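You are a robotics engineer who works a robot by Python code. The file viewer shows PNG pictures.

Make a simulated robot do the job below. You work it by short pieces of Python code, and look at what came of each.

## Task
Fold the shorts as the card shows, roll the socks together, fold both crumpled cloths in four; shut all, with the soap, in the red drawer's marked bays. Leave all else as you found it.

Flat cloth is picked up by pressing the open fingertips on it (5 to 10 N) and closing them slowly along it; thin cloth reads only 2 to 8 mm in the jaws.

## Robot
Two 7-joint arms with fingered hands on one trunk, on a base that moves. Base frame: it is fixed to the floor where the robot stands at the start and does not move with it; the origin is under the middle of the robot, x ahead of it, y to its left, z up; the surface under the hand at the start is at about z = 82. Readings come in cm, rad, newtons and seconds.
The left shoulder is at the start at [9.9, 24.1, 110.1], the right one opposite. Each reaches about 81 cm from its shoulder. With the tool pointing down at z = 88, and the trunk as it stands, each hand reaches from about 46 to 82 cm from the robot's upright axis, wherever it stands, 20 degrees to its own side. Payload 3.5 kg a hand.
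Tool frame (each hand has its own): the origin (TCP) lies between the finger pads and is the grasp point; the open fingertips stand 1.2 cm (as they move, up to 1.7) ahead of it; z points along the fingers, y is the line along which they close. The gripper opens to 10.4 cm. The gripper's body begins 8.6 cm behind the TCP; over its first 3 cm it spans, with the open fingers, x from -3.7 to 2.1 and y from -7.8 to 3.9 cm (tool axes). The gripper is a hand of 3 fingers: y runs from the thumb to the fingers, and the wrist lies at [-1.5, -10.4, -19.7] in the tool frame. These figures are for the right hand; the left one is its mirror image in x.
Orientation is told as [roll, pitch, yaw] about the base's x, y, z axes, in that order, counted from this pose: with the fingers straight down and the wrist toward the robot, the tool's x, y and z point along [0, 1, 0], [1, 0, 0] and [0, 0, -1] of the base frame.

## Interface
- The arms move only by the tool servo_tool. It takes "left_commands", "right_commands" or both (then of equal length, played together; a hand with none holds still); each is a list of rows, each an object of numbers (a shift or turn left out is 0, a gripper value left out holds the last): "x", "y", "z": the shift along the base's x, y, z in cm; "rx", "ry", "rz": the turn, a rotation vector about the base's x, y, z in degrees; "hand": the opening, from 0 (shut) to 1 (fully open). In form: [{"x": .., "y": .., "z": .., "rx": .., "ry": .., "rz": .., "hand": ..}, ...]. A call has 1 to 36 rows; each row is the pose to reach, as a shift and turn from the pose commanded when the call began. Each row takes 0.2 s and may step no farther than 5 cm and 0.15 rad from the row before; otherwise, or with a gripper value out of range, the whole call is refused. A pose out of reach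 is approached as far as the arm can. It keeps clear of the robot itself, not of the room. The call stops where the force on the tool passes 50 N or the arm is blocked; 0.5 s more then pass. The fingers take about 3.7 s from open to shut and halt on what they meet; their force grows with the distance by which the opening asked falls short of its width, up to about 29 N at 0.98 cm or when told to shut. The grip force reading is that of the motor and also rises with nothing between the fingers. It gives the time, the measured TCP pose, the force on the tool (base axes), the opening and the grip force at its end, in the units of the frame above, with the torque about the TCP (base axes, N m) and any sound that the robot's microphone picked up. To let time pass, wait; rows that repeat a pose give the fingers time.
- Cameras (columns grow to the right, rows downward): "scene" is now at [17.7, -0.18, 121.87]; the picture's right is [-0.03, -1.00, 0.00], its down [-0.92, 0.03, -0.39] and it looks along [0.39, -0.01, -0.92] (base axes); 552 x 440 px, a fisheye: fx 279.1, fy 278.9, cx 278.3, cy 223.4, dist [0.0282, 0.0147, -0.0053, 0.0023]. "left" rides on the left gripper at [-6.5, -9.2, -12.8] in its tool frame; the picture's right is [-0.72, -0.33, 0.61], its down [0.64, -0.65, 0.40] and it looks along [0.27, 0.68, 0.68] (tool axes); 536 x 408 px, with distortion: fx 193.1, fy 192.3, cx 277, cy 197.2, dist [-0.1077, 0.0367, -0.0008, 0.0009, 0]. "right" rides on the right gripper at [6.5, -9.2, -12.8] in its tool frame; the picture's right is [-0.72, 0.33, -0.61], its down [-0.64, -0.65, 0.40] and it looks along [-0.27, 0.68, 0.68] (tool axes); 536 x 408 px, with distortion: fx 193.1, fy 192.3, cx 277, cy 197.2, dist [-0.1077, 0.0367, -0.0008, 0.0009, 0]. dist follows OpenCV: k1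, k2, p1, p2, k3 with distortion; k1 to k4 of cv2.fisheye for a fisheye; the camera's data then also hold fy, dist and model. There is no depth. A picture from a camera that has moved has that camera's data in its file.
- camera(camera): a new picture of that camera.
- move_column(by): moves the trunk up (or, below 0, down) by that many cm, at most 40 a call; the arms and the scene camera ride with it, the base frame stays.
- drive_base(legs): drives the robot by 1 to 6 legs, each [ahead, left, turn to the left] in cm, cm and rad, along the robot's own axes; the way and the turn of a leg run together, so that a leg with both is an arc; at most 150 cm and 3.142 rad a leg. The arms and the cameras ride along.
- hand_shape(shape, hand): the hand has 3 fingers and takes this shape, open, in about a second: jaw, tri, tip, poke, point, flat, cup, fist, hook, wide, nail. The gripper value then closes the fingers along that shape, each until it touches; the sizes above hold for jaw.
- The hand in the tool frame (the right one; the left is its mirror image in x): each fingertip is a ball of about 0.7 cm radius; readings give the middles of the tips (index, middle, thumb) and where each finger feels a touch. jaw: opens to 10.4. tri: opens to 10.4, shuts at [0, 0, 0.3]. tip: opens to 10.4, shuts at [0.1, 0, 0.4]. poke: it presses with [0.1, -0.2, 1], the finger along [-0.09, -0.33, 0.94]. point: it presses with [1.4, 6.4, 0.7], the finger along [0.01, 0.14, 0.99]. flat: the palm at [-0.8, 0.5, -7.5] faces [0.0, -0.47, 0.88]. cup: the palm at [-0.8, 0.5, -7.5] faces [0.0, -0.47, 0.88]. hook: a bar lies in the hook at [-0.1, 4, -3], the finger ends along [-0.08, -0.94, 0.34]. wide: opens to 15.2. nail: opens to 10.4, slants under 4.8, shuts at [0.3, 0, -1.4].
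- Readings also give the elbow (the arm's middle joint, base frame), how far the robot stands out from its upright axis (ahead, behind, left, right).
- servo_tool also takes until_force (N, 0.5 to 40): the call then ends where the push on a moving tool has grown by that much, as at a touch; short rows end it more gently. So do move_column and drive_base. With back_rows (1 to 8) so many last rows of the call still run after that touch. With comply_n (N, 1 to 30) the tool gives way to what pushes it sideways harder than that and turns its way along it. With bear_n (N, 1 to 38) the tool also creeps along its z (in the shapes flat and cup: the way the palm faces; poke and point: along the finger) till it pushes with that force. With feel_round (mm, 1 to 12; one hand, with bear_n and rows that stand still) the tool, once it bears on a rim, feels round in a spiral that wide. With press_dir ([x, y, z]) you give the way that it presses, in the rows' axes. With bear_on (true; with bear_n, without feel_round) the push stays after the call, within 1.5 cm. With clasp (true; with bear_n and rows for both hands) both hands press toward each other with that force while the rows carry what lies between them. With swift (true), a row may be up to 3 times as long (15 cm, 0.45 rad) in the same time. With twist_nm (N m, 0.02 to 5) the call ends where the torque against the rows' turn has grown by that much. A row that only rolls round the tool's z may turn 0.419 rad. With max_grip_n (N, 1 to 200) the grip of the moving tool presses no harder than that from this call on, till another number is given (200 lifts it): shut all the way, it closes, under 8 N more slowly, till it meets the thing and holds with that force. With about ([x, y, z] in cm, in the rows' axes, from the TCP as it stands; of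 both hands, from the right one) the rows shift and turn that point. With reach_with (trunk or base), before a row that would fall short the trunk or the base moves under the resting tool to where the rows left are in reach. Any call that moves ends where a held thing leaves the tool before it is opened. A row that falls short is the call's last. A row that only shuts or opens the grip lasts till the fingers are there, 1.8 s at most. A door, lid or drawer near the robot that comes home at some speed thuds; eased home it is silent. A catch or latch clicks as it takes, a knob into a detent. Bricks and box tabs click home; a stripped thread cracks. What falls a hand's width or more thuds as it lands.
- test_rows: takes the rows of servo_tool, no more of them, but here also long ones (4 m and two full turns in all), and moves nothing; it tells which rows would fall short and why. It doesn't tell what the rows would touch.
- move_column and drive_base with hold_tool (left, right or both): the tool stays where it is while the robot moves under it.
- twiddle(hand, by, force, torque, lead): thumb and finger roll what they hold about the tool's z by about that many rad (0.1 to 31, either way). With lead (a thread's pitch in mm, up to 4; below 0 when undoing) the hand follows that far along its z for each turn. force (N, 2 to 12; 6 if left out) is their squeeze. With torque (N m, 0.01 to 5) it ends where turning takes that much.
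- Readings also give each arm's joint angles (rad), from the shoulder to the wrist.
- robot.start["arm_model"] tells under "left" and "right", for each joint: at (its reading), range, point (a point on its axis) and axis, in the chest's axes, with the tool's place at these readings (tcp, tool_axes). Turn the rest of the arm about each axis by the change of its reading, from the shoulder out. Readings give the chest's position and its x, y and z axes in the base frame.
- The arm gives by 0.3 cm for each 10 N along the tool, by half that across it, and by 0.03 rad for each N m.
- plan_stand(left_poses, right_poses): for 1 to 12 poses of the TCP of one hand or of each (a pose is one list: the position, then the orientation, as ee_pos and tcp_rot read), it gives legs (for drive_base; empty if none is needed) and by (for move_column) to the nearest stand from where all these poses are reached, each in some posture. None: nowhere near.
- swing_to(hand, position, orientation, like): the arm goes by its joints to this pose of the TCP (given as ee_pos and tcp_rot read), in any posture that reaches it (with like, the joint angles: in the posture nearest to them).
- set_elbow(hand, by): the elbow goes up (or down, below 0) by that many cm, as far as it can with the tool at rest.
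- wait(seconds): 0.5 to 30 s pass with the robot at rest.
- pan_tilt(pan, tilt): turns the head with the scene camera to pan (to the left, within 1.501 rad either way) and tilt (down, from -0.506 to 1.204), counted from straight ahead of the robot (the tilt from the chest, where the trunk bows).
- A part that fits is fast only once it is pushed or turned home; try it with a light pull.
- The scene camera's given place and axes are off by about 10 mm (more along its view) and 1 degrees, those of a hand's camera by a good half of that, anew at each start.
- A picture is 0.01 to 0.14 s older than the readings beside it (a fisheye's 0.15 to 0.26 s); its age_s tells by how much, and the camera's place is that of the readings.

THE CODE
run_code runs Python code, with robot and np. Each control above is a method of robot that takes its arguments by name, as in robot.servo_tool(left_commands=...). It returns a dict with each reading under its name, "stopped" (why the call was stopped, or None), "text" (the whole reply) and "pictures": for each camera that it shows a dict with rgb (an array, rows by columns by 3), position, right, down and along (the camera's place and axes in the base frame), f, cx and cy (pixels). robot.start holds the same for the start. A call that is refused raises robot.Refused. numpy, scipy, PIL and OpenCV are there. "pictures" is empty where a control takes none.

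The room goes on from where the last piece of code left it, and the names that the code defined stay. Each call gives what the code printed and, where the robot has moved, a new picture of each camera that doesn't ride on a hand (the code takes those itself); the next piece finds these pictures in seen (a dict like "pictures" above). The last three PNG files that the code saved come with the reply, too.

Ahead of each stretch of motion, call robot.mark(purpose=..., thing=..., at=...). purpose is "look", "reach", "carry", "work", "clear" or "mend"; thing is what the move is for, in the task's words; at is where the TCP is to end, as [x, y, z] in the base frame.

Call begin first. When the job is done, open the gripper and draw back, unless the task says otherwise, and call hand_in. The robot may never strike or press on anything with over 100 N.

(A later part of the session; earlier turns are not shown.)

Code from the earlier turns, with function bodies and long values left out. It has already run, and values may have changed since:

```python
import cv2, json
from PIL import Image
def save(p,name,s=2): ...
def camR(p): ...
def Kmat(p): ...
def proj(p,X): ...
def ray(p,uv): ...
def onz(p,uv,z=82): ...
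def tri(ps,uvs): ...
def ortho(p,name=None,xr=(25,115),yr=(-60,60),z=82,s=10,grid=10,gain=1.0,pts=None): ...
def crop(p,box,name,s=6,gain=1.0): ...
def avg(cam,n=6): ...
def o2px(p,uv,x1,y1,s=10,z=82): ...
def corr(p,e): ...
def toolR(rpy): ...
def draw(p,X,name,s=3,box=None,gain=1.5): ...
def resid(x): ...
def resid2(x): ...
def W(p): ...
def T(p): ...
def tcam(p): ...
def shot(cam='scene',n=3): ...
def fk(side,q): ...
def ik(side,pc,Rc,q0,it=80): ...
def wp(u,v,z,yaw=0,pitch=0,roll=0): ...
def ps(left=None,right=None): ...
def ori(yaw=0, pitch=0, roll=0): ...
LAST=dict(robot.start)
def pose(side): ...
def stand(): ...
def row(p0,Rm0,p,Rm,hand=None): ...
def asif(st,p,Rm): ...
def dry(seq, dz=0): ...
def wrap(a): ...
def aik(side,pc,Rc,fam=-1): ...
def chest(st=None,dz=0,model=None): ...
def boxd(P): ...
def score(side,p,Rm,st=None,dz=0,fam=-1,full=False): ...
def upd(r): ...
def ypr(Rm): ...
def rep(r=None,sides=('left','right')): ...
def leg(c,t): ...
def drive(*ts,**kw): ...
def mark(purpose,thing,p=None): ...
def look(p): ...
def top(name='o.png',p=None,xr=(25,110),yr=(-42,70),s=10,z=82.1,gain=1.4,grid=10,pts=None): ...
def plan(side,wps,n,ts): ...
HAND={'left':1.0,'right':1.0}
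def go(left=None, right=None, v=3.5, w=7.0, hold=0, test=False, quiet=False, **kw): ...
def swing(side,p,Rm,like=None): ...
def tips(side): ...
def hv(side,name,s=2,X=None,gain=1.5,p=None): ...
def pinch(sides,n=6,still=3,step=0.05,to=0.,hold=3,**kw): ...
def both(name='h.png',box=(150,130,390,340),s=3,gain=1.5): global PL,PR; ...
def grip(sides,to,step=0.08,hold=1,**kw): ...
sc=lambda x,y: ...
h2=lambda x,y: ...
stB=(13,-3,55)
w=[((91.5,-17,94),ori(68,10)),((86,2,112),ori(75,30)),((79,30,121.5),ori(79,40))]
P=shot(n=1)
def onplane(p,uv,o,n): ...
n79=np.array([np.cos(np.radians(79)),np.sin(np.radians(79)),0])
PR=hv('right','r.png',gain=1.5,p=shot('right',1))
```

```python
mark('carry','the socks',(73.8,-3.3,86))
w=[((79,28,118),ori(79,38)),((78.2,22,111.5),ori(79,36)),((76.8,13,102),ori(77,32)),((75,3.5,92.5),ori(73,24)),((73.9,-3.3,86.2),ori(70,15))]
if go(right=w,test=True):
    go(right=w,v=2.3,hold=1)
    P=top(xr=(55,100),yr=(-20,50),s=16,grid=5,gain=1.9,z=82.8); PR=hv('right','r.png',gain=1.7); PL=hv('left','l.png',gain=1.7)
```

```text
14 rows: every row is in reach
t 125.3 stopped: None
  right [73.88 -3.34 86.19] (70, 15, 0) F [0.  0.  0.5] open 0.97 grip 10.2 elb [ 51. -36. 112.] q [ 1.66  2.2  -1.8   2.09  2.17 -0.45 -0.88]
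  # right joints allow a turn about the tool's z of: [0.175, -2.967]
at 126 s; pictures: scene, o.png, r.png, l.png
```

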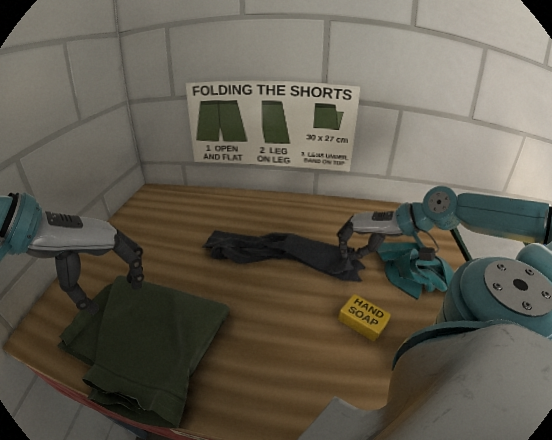

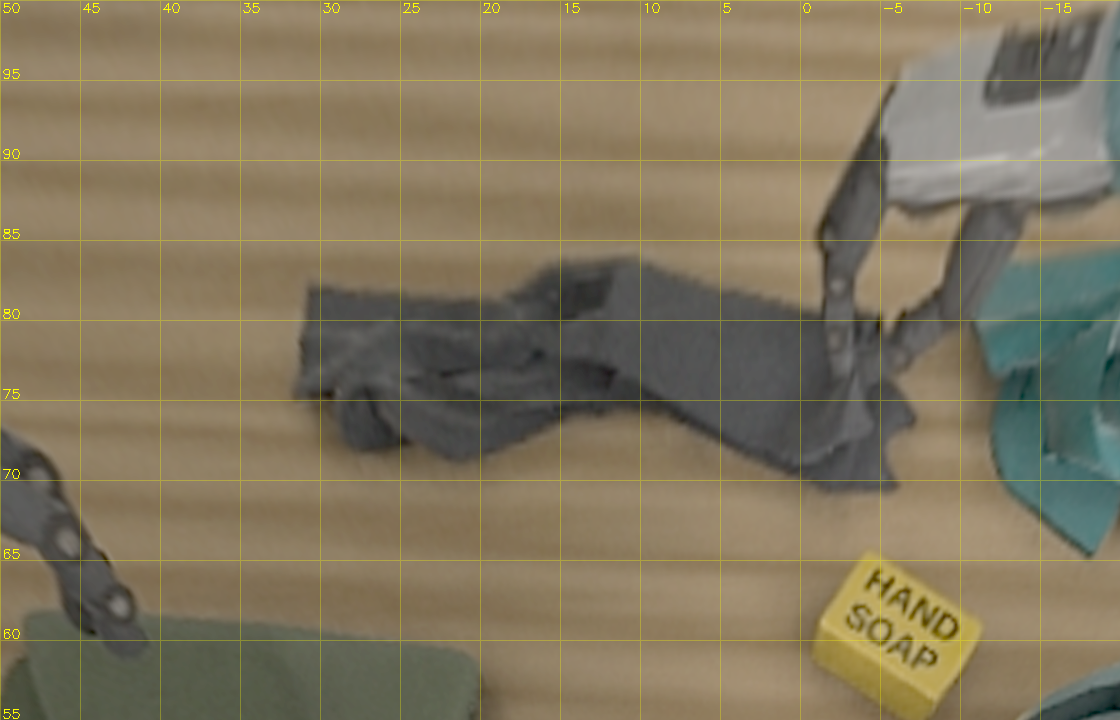

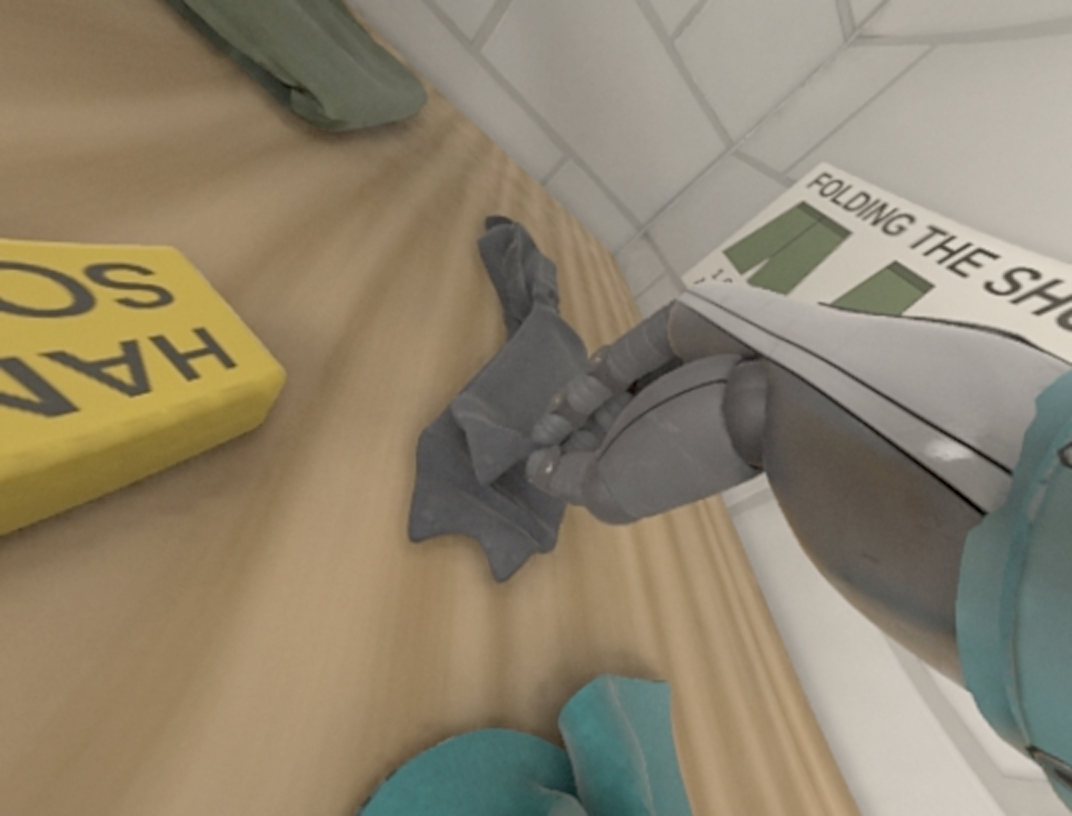

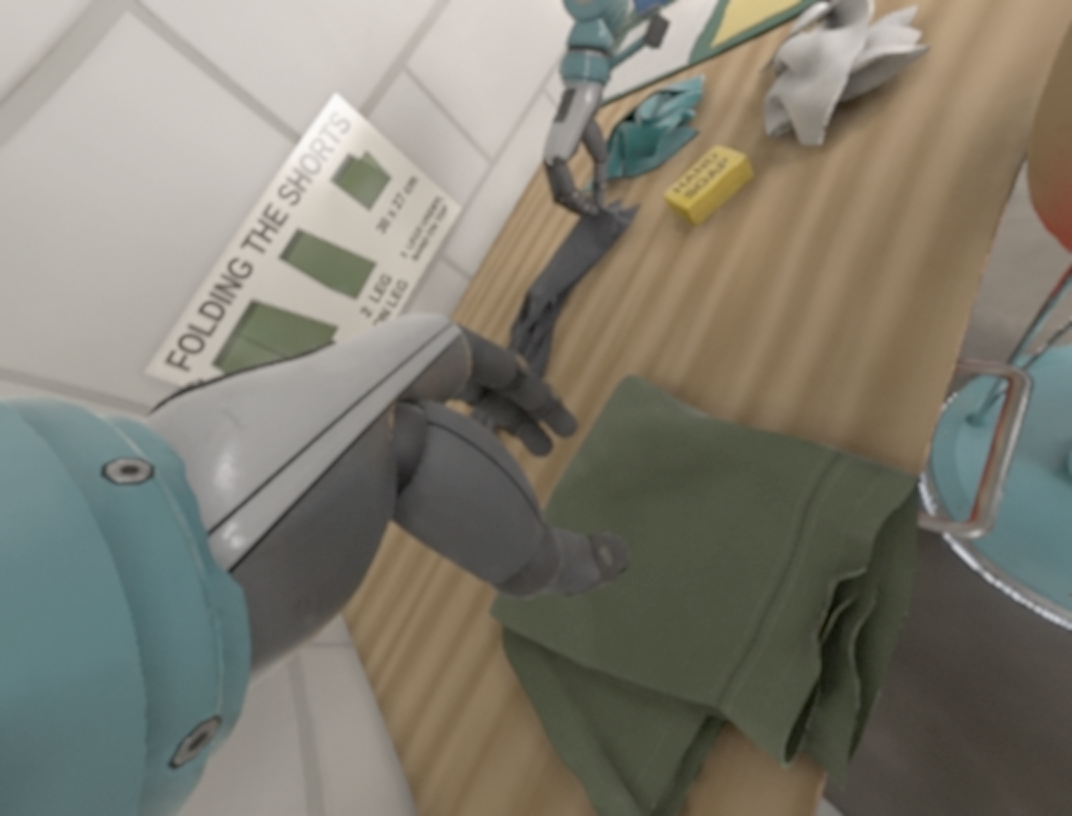

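```python
P=shot(n=8); 
def crop2(p,box,name,s=10,lo=15,hi=90):
    a=p['rgb'][box[1]:box[3],box[0]:box[2]].astype(np.float32); a=cv2.resize(a,None,fx=s,fy=s,interpolation=cv2.INTER_CUBIC)
    a=np.clip((a-lo)/(hi-lo),0,1)**0.8; im=(a*255).astype(np.uint8)
    if name: Image.fromarray(im).save(name)
    return im
crop2(P,(195,220,375,290),'c1.png',8,10,75)
PR=shot('right',8); crop2(PR,(225,100,305,200),'c2.png',9,20,110)
```

```text
at 126 s; pictures: c1.png, c2.png
```

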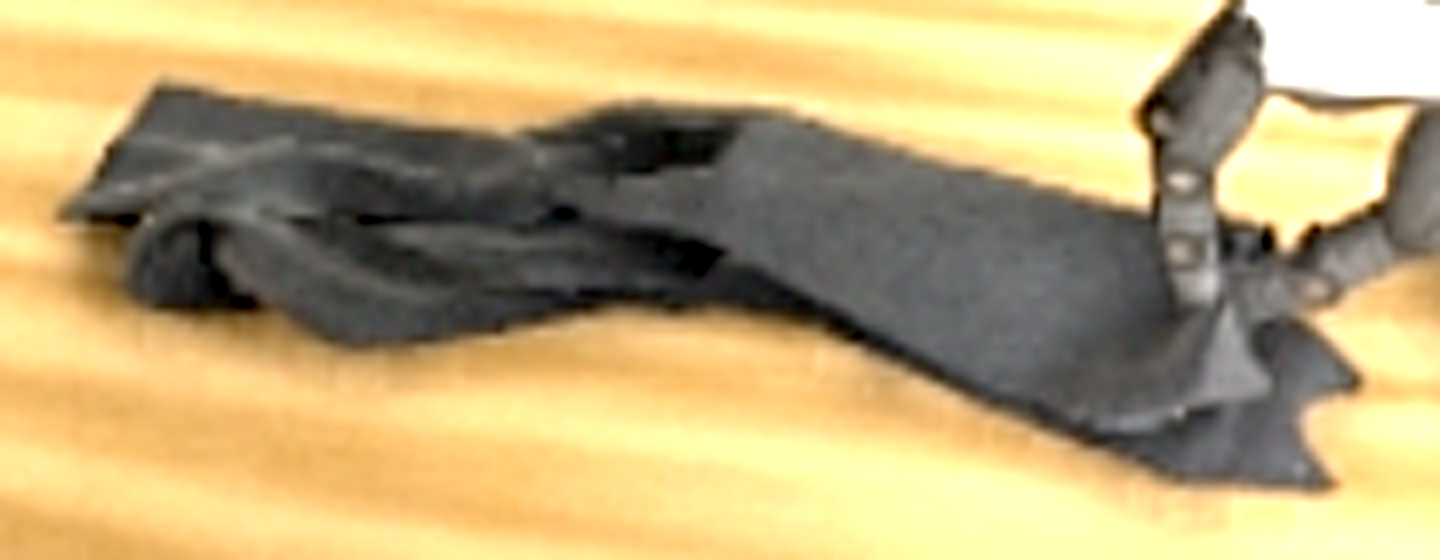

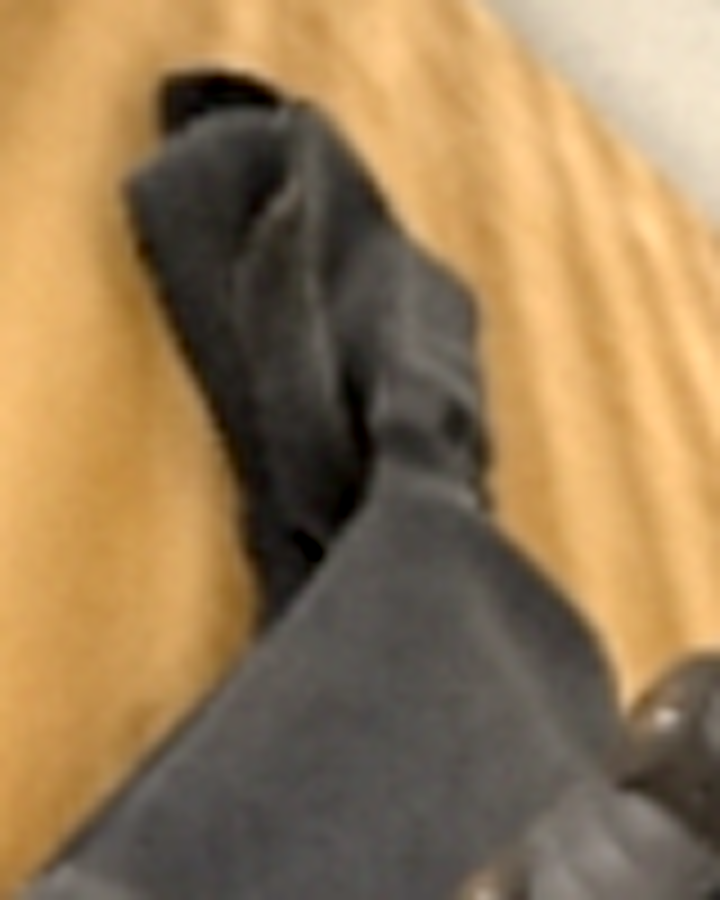

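```python
mark('carry','the socks',(73.6,-4,85))
go(right=[((73.6,-4.2,85.2),ori(70,15))],v=1.5,quiet=True)
grip(('right',),0.55,step=0.14,hold=0)
mark('reach','the socks',(73.5,-4.5,86))
go(right=[((73.5,-4.6,86.2),ori(70,12),0.6)],v=1.5,hold=2)
print(tips('right').round(1))
PR=shot('right',6); crop2(PR,(170,130,330,330),'c2.png',5,20,130)
P=shot(n=6); crop2(P,(290,210,400,300),'c1.png',10,10,85)
PL=shot('left',6); crop2(PL,(260,70,350,150),'c3.png',10,10,110)
```

```text
t 129.5 stopped: None
  right [73.52 -4.59 86.22] (70, 12, 0) F [-0.3 -0.4  0.3] open 6.09 grip 0.1 elb [ 51. -36. 113.] q [ 1.58  2.22 -1.74  2.1   2.13 -0.48 -0.82]
  # left_mean force: [0.56, -0.01, -0.51] | right_mean force: [-0.26, -0.25, 0.4] | right joints allow a turn about the tool's z of: [0.175, -2.967]
[[74.2 -0.7 86.7]
 [75.9 -1.4 86.6]
 [72.3 -8.2 85.1]]
at 130 s; pictures: scene, c2.png, c1.png, c3.png
```

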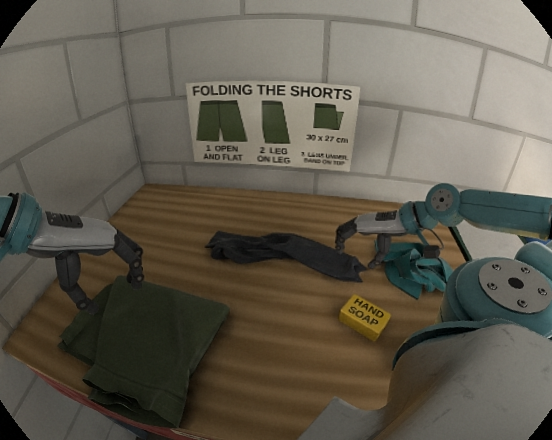

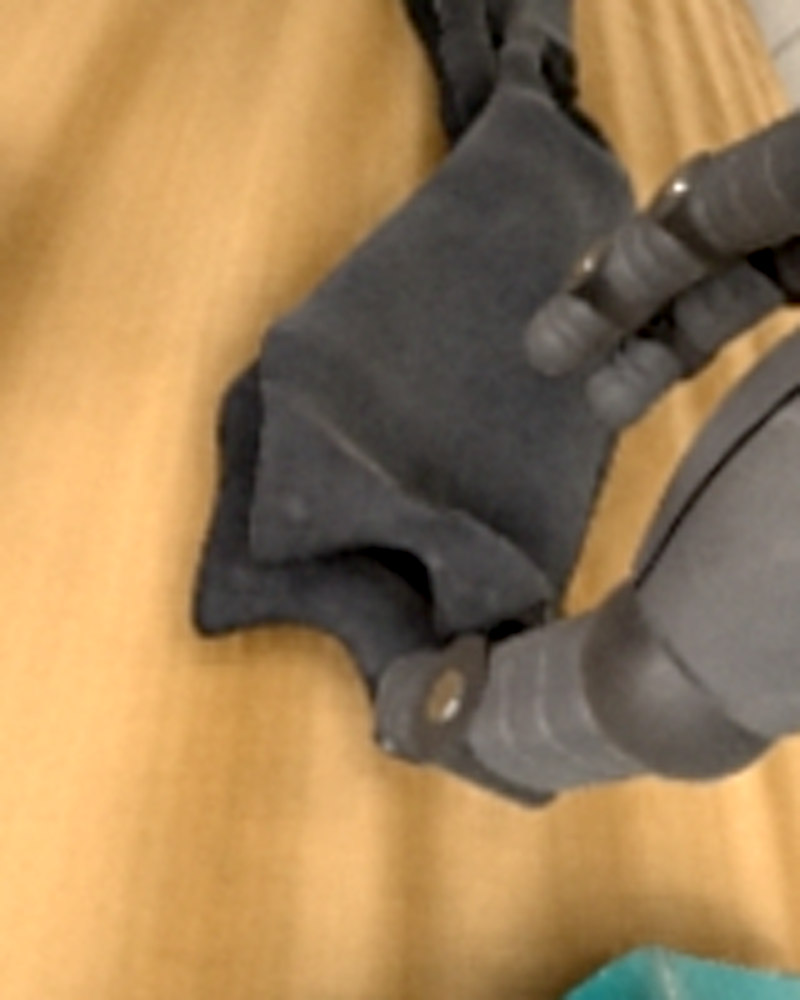

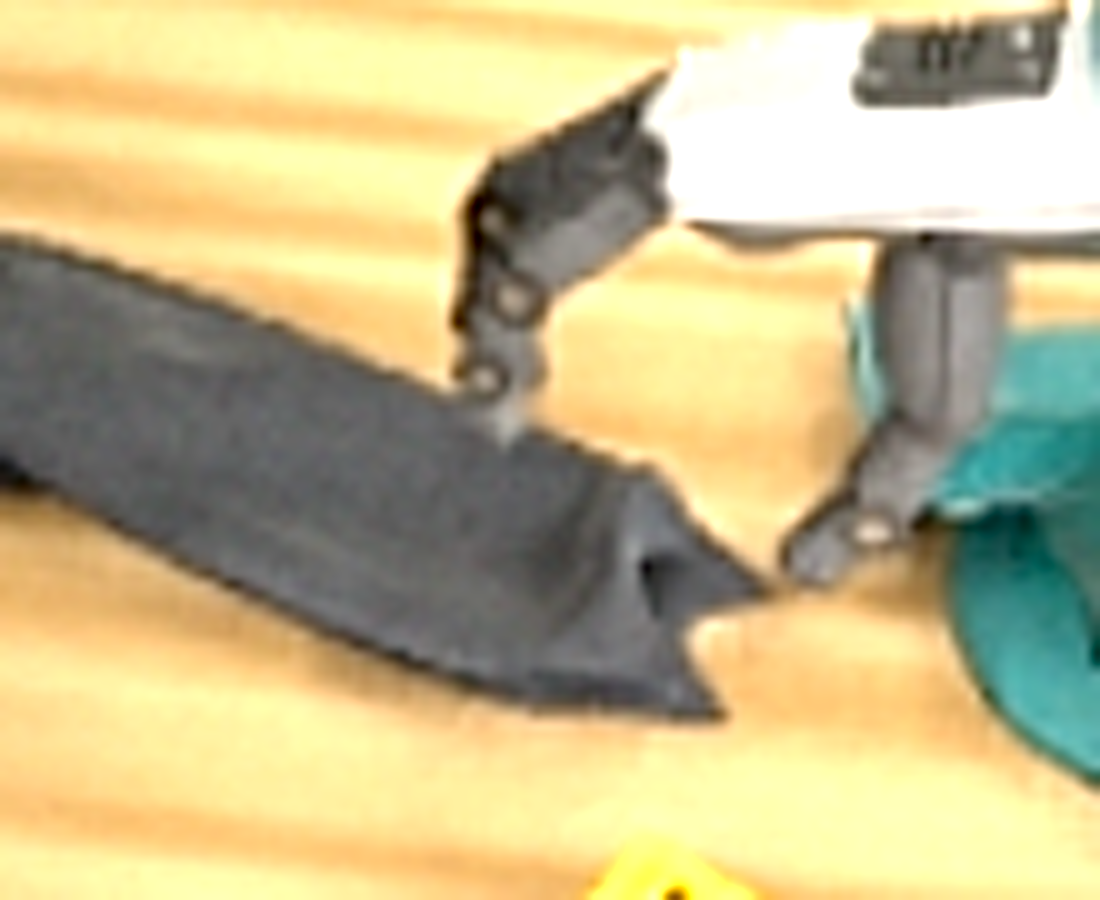

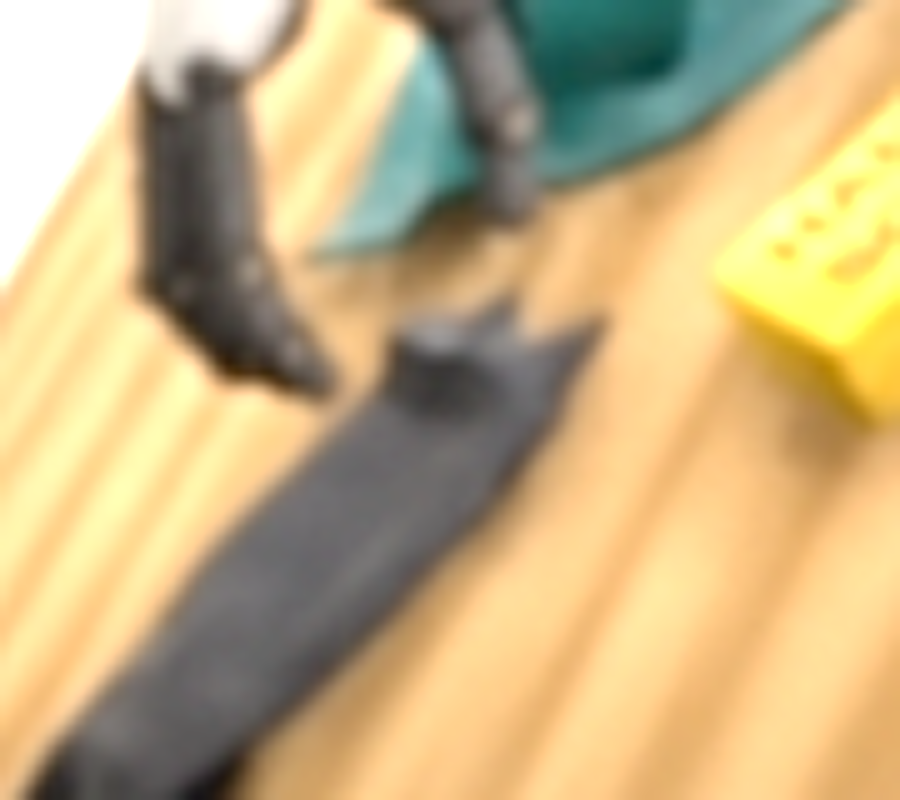

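```python
mark('reach','the socks',(73.4,-3.8,83.6))
go(right=[((73.4,-3.8,83.9),ori(69,5),0.6)],v=1.5,quiet=True)
pinch(('right',),n=6,still=3,max_grip_n=14,step=0.06)
def views(c=None,sz=(55,45),lo=10,hi=100,name='v.png',n=4):
    global P,PL,PR
    if c is None: c=pose('right')[0]
    P=shot(n=n); PR=shot('right',n); PL=shot('left',n); ims=[]
    for p,k,h in ((P,1.,hi*.9),(PR,1.9,hi*1.3),(PL,1.,hi*1.1)):
        x,y=proj(p,c)[0]; H,Wd=p['rgb'].shape[:2]; a=int(sz[0]*k); b=int(sz[1]*k)
        x=int(np.clip(x,a,Wd-a)); y=int(np.clip(y,b,H-b))
        im=crop2(p,(x-a,y-b,x+a,y+b),None,6,lo,h); ims.append(cv2.resize(im,(600,int(600*sz[1]/sz[0])),interpolation=cv2.INTER_AREA))
    Image.fromarray(np.hstack(ims)).save(name)
views()
```

```text
t 136.5 stopped: None
  right [73.49 -3.63 83.19] (69, 6, 0) F [0.5 0.7 6.5] open 1.47 grip 14.2 elb [ 54. -34. 115.] q [ 1.38  2.1  -1.67  2.1   1.97 -0.38 -0.6 ]
  # left_mean force: [0.28, -0.07, -0.23] | right_mean force: [0.36, 0.01, 4.41] | right joints allow a turn about the tool's z of: [0.0, -3.142]
at 137 s; pictures: scene, v.png
```

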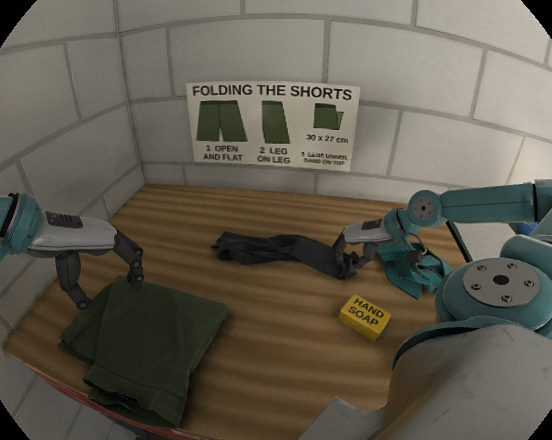

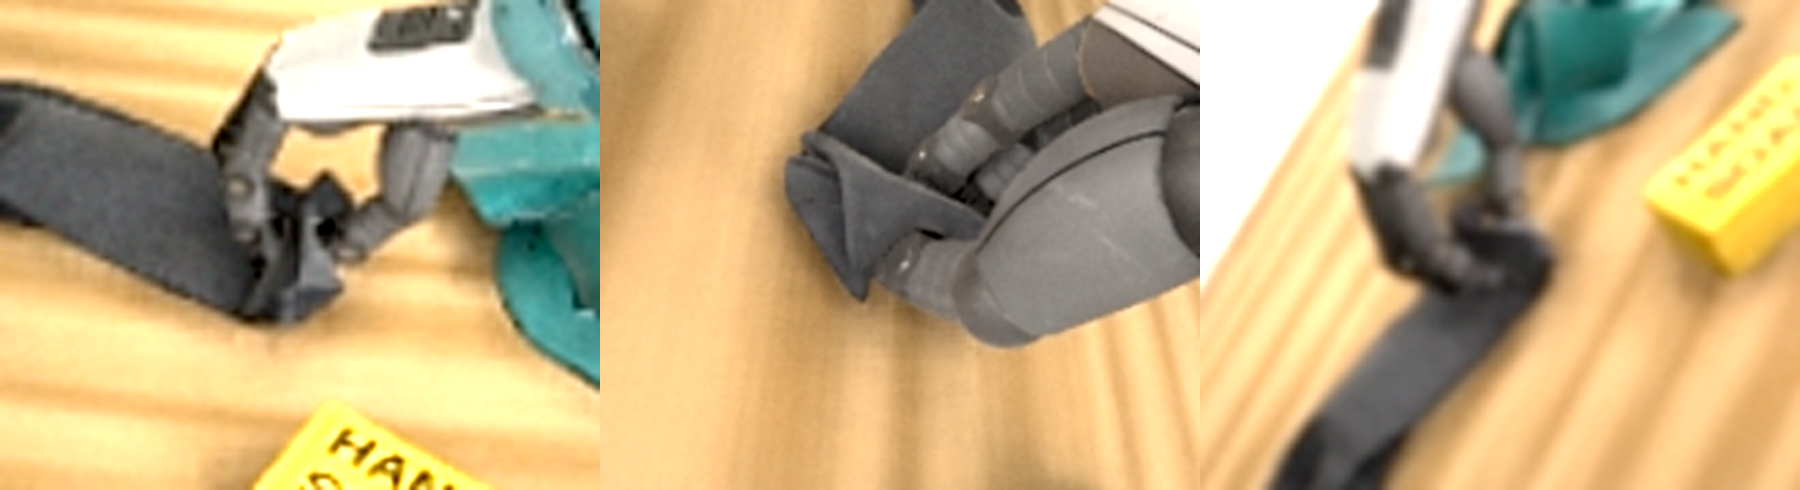

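```python
def along(p,yaw,d,z): return np.array([p[0]+d*np.cos(np.radians(yaw)),p[1]+d*np.sin(np.radians(yaw)),z])
p0=pose('right')[0]; y=69
w=[(along(p0,y,0.8,85.8),ori(y,-8)),(along(p0,y,3.5,86.6),ori(y,-30)),(along(p0,y,6,85.2),ori(y,-50))]
mark('work','the socks',w[-1][0])
if go(right=w,test=True):
    go(right=w,v=1.5,w=7,hold=1); views(); print(tips('right').round(1))
```

```text
9 rows: every row is in reach
t 138.7 stopped: None
  right [75.57  1.9  85.01] (69, -51, 0) F [-0.8  0.4 -0.3] open 1.17 grip 13.2 elb [ 67. -16. 105.] q [ 1.16  1.23 -0.91  1.54  1.37 -1.86  0.  ]
  # right joints allow a turn about the tool's z of: [1.92, -1.047]
[[75.2  2.6 84. ]
 [76.8  2.1 84. ]
 [75.3  1.4 85.5]]
at 141 s; pictures: scene, v.png
```

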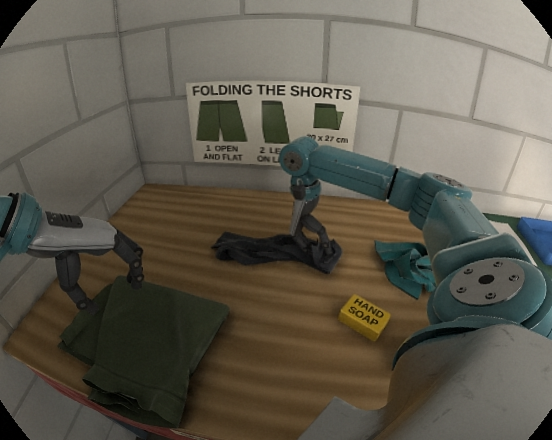

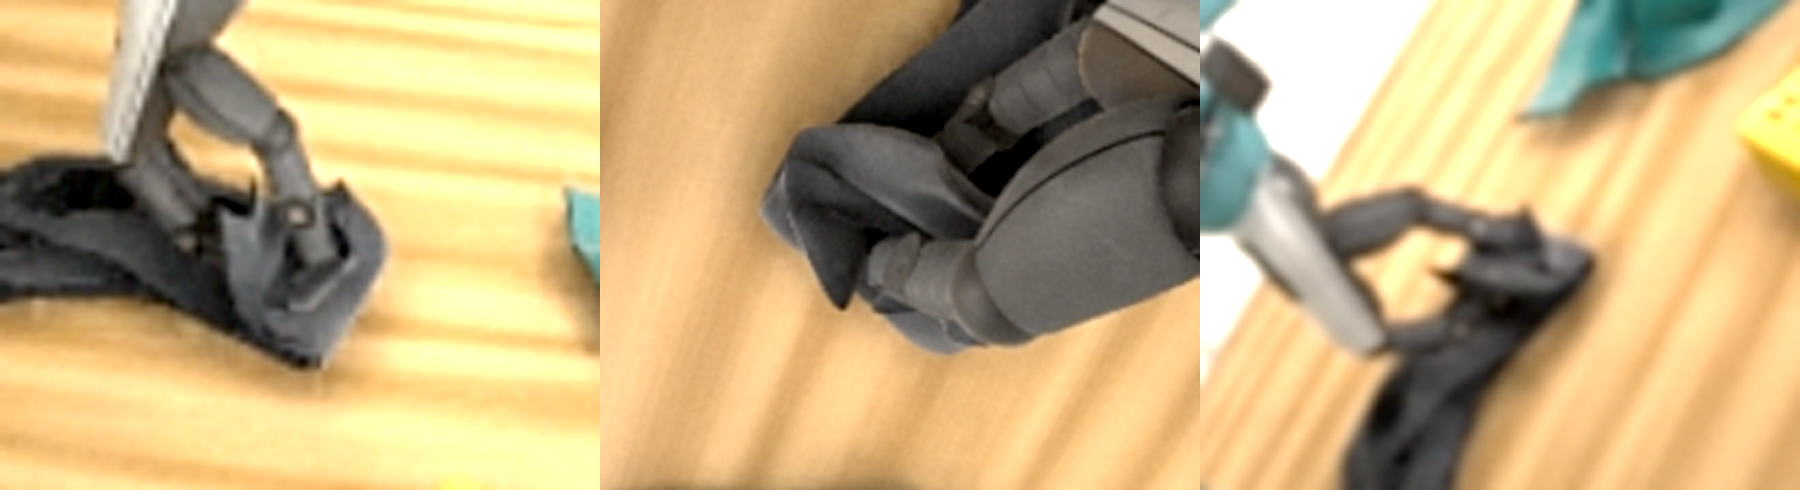

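```python
def bythumb(th,yaw,pitch,op):
    Rm=ori(yaw,pitch); return (np.asarray(th,float)-Rm@np.array([0,-(op/2+.75),.3]),Rm,op/10.4)
def byfing(f,yaw,pitch,op):
    Rm=ori(yaw,pitch); return (np.asarray(f,float)-Rm@np.array([-.25,(op/2+.72),.35]),Rm,op/10.4)
def seq(side,ws,**kw):
    p0,Rm0=pose(side); rows=[row(p0,Rm0,*w) for w in ws]
    r=upd(robot.servo_tool(**{side+'_commands':rows},**kw)); HAND[side]=ws[-1][2] if len(ws[-1])>2 and ws[-1][2] is not None else HAND[side]; rep(r,(side,)); return r
th=tips('right')[2]; y=69
ws=[]
for i,(op,pt,d,z) in enumerate([(1.3,-44,0,85.5),(1.7,-37,0,85.5),(2.2,-30,.1,85.5),(2.7,-24,.2,85.4),(3.2,-19,.3,85.3),(3.7,-14,.4,85.1),(4.2,-10,.5,84.9),(4.7,-6,.6,84.7),(5.2,-3,.6,84.6),(5.2,-2,.6,84.5)]):
    ws.append(bythumb(along(th,y,d,z),y,pt,op))
seq('right',ws); print(tips('right').round(1)); views(c=th)
```

```text
t 143.5 stopped: None
  right [76.69  5.   84.65] (69, -2, 0) F [-0.3 -0.4  0.4] open 4.95 grip 0.0 elb [ 62. -27. 115.] q [ 0.92  1.81 -1.05  1.98  1.65 -0.58 -0.07]
  # right joints allow a turn about the tool's z of: [0.0, -2.967]
[[77.2  8.3 84.1]
 [78.8  7.6 84.2]
 [75.5  1.9 84.4]]
at 143 s; pictures: scene, v.png
```

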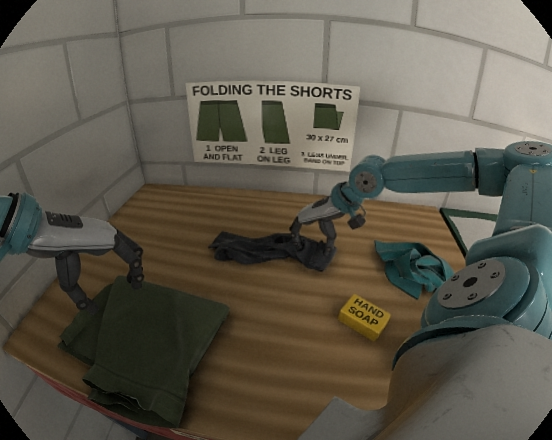

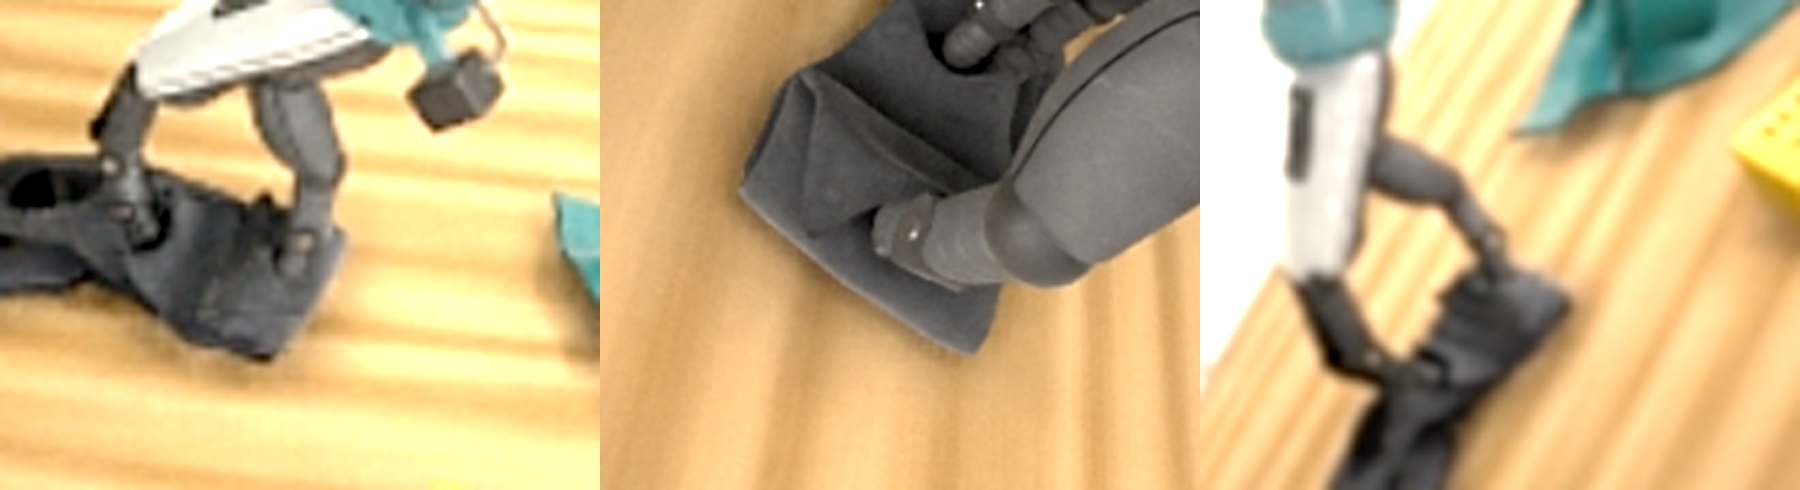

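```python
def og(p,c,half=12,z=83,s=25,lo=10,hi=110,pts=None,grid=2):
    q=dict(p); q['rgb']=(np.clip((p['rgb'].astype(float)-lo)/(hi-lo),0,1)**.8*255).astype(np.uint8)
    c=np.round(c); return ortho(q,None,xr=(c[0]-half,c[0]+half),yr=(c[1]-half,c[1]+half),z=z,s=s,grid=grid,pts=pts)
def two(c,half=12,z=83,name='o.png',his=(95,130),pts=None):
    s=int(350/half); Image.fromarray(np.hstack([og(P,c,half,z,s,hi=his[0],pts=pts),og(PR,c,half,z,s,hi=his[1],pts=pts)])).save(name)
two((76,5),half=12,z=83.3)
```

```text
at 143 s; pictures: o.png
```

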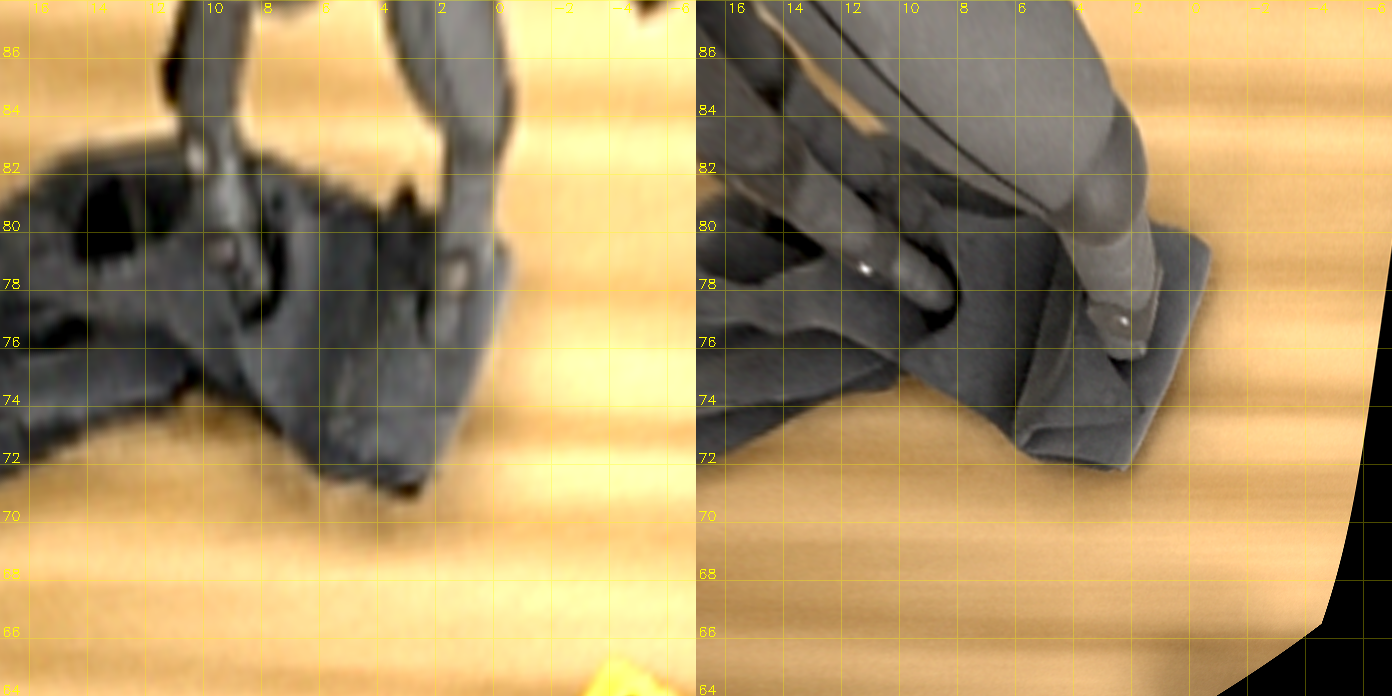

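```python
y=69; rear=np.array([75.7,0.8,0])
g=bythumb(along(rear,y,-1.4,82.95),y,14,4.3)
mark('reach','the socks',g[0])
p0=pose('right')[0]
w=[(along(p0,y,0.5,87.2),ori(y,3),0.48),(g[0]+[0,0,3],g[1],g[2]),g]
if go(right=w,test=True):
    go(right=w,v=1.8,quiet=True); print(tips('right').round(1))
    pinch(('right',),n=4,still=2,max_grip_n=14,step=0.06); print(tips('right').round(1)); views()
```

```text
4 rows: every row is in reach
[[76.7  5.  84.1]
 [78.2  4.5 84.2]
 [75.2 -0.5 82.9]]
t 150.4 stopped: None
  right [76.25  2.22 83.3 ] (69, 14, 0) F [ 0.6 -1.1  4. ] open 1.19 grip 13.9 elb [ 58. -32. 114.] q [ 1.35  1.95 -1.66  2.02  2.14 -0.2  -0.74]
  # left_mean force: [0.39, -0.47, 0.22] | right_mean force: [-0.13, -0.93, 2.54] | right joints allow a turn about the tool's z of: [0.0, -2.967]
[[76.2  3.4 83.3]
 [77.7  2.9 83.3]
 [76.   1.5 83. ]]
at 150 s; pictures: scene, v.png
```

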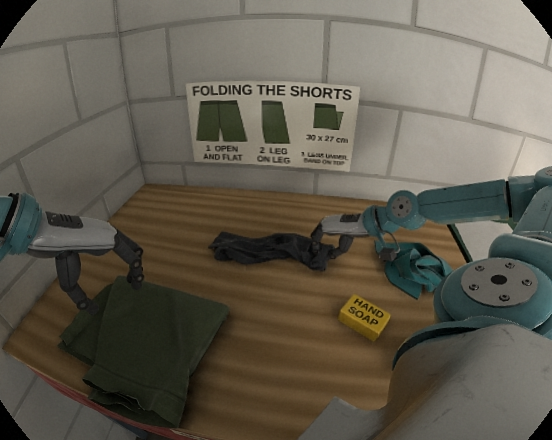

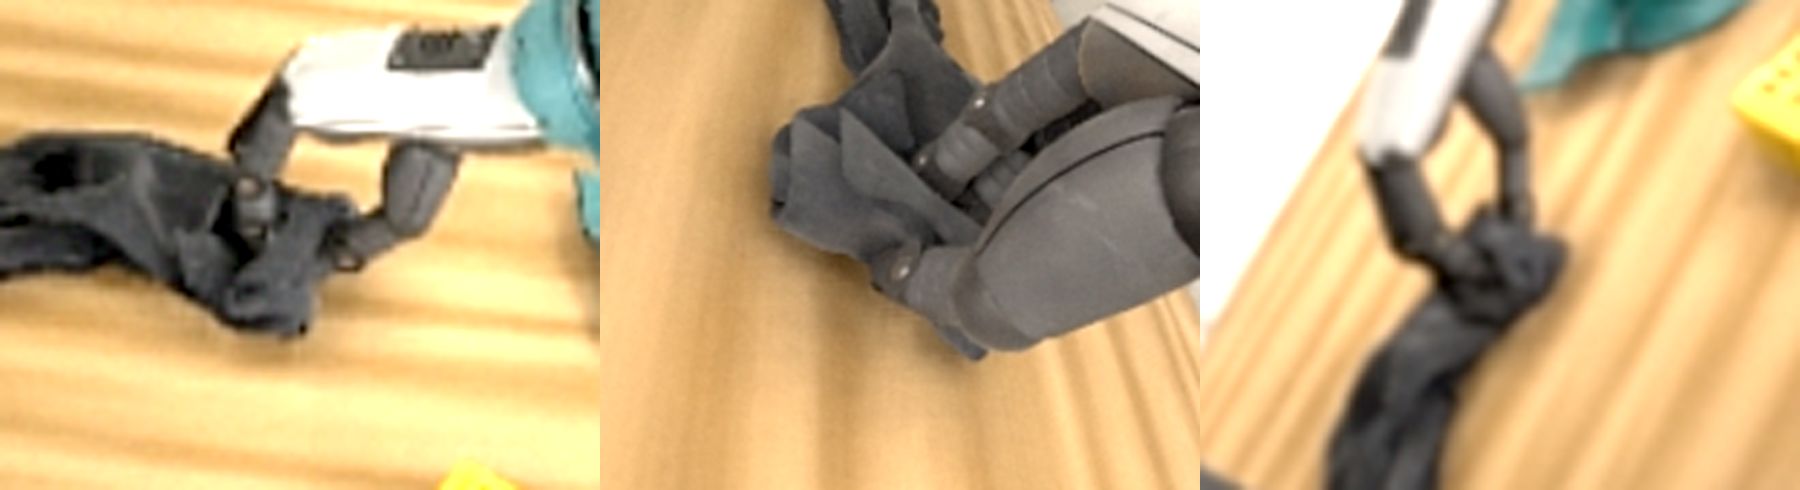

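```python
p0=pose('right')[0]; y=69
w=[(along(p0,y,0.7,85.8),ori(y,0)),(along(p0,y,3.2,87),ori(72,-27)),(along(p0,72,6,85.6),ori(75,-52))]
mark('work','the socks',w[-1][0])
if go(right=w,test=True):
    go(right=w,v=1.5,w=7,hold=1); views(); print(tips('right').round(1))
```

```text
10 rows: every row is in reach
t 153.6 stopped: None
  right [78.1   8.01 85.41] (75, -52, 0) F [-0.7  0.4  0.3] open 1.1 grip 13.9 elb [ 68.  -8. 103.] q [ 1.32  0.97 -0.95  1.25  1.2  -1.95 -0.18]
  # right joints allow a turn about the tool's z of: [2.094, -0.698]
[[77.6  8.7 84.4]
 [79.3  8.2 84.5]
 [78.   7.4 86. ]]
at 154 s; pictures: scene, v.png
```

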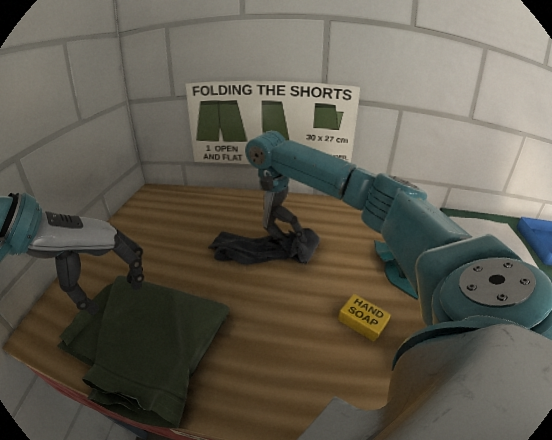

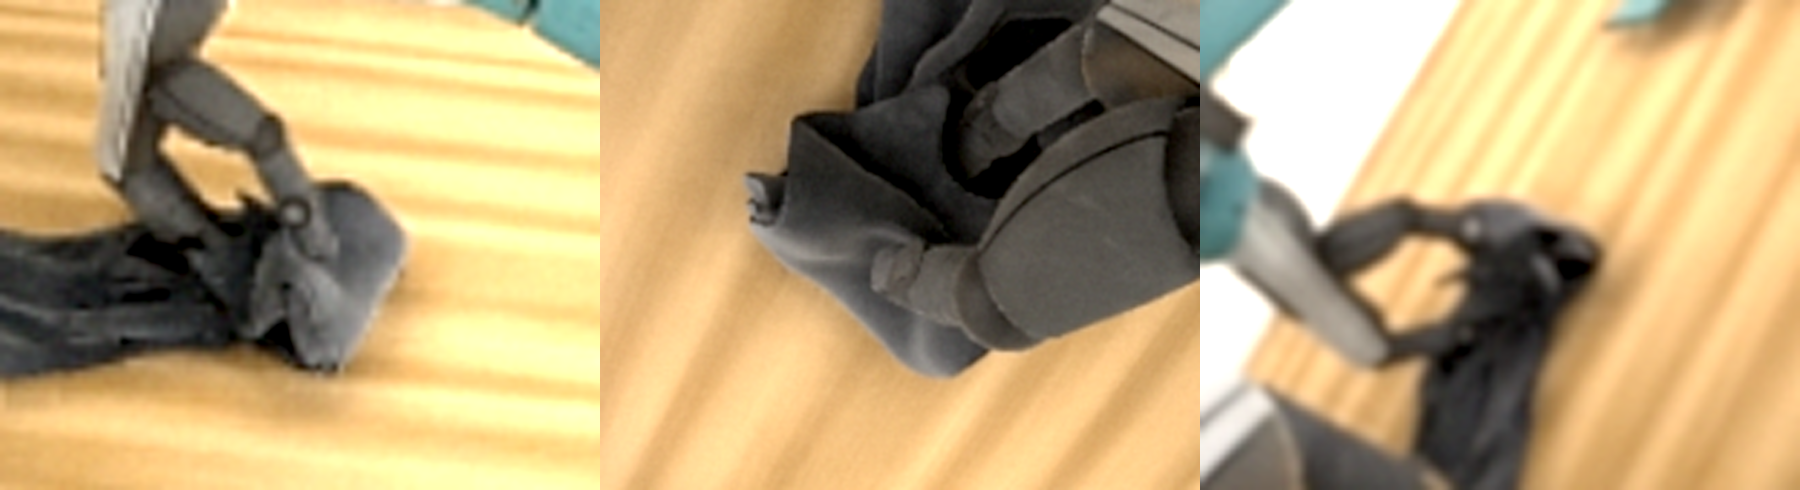

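```python
P=shot(n=10); PR=shot('right',10); PL=shot('left',10)
crop2(PR,(170,130,330,310),'c1.png',6,5,100); crop2(P,(265,205,335,275),'c2.png',14,8,85)
x,y_=proj(PL,pose('right')[0])[0]; crop2(PL,(int(x-35),int(y_-30),int(x+35),int(y_+45)),'c3.png',12,10,90)
```

```text
at 154 s; pictures: c1.png, c2.png, c3.png
```

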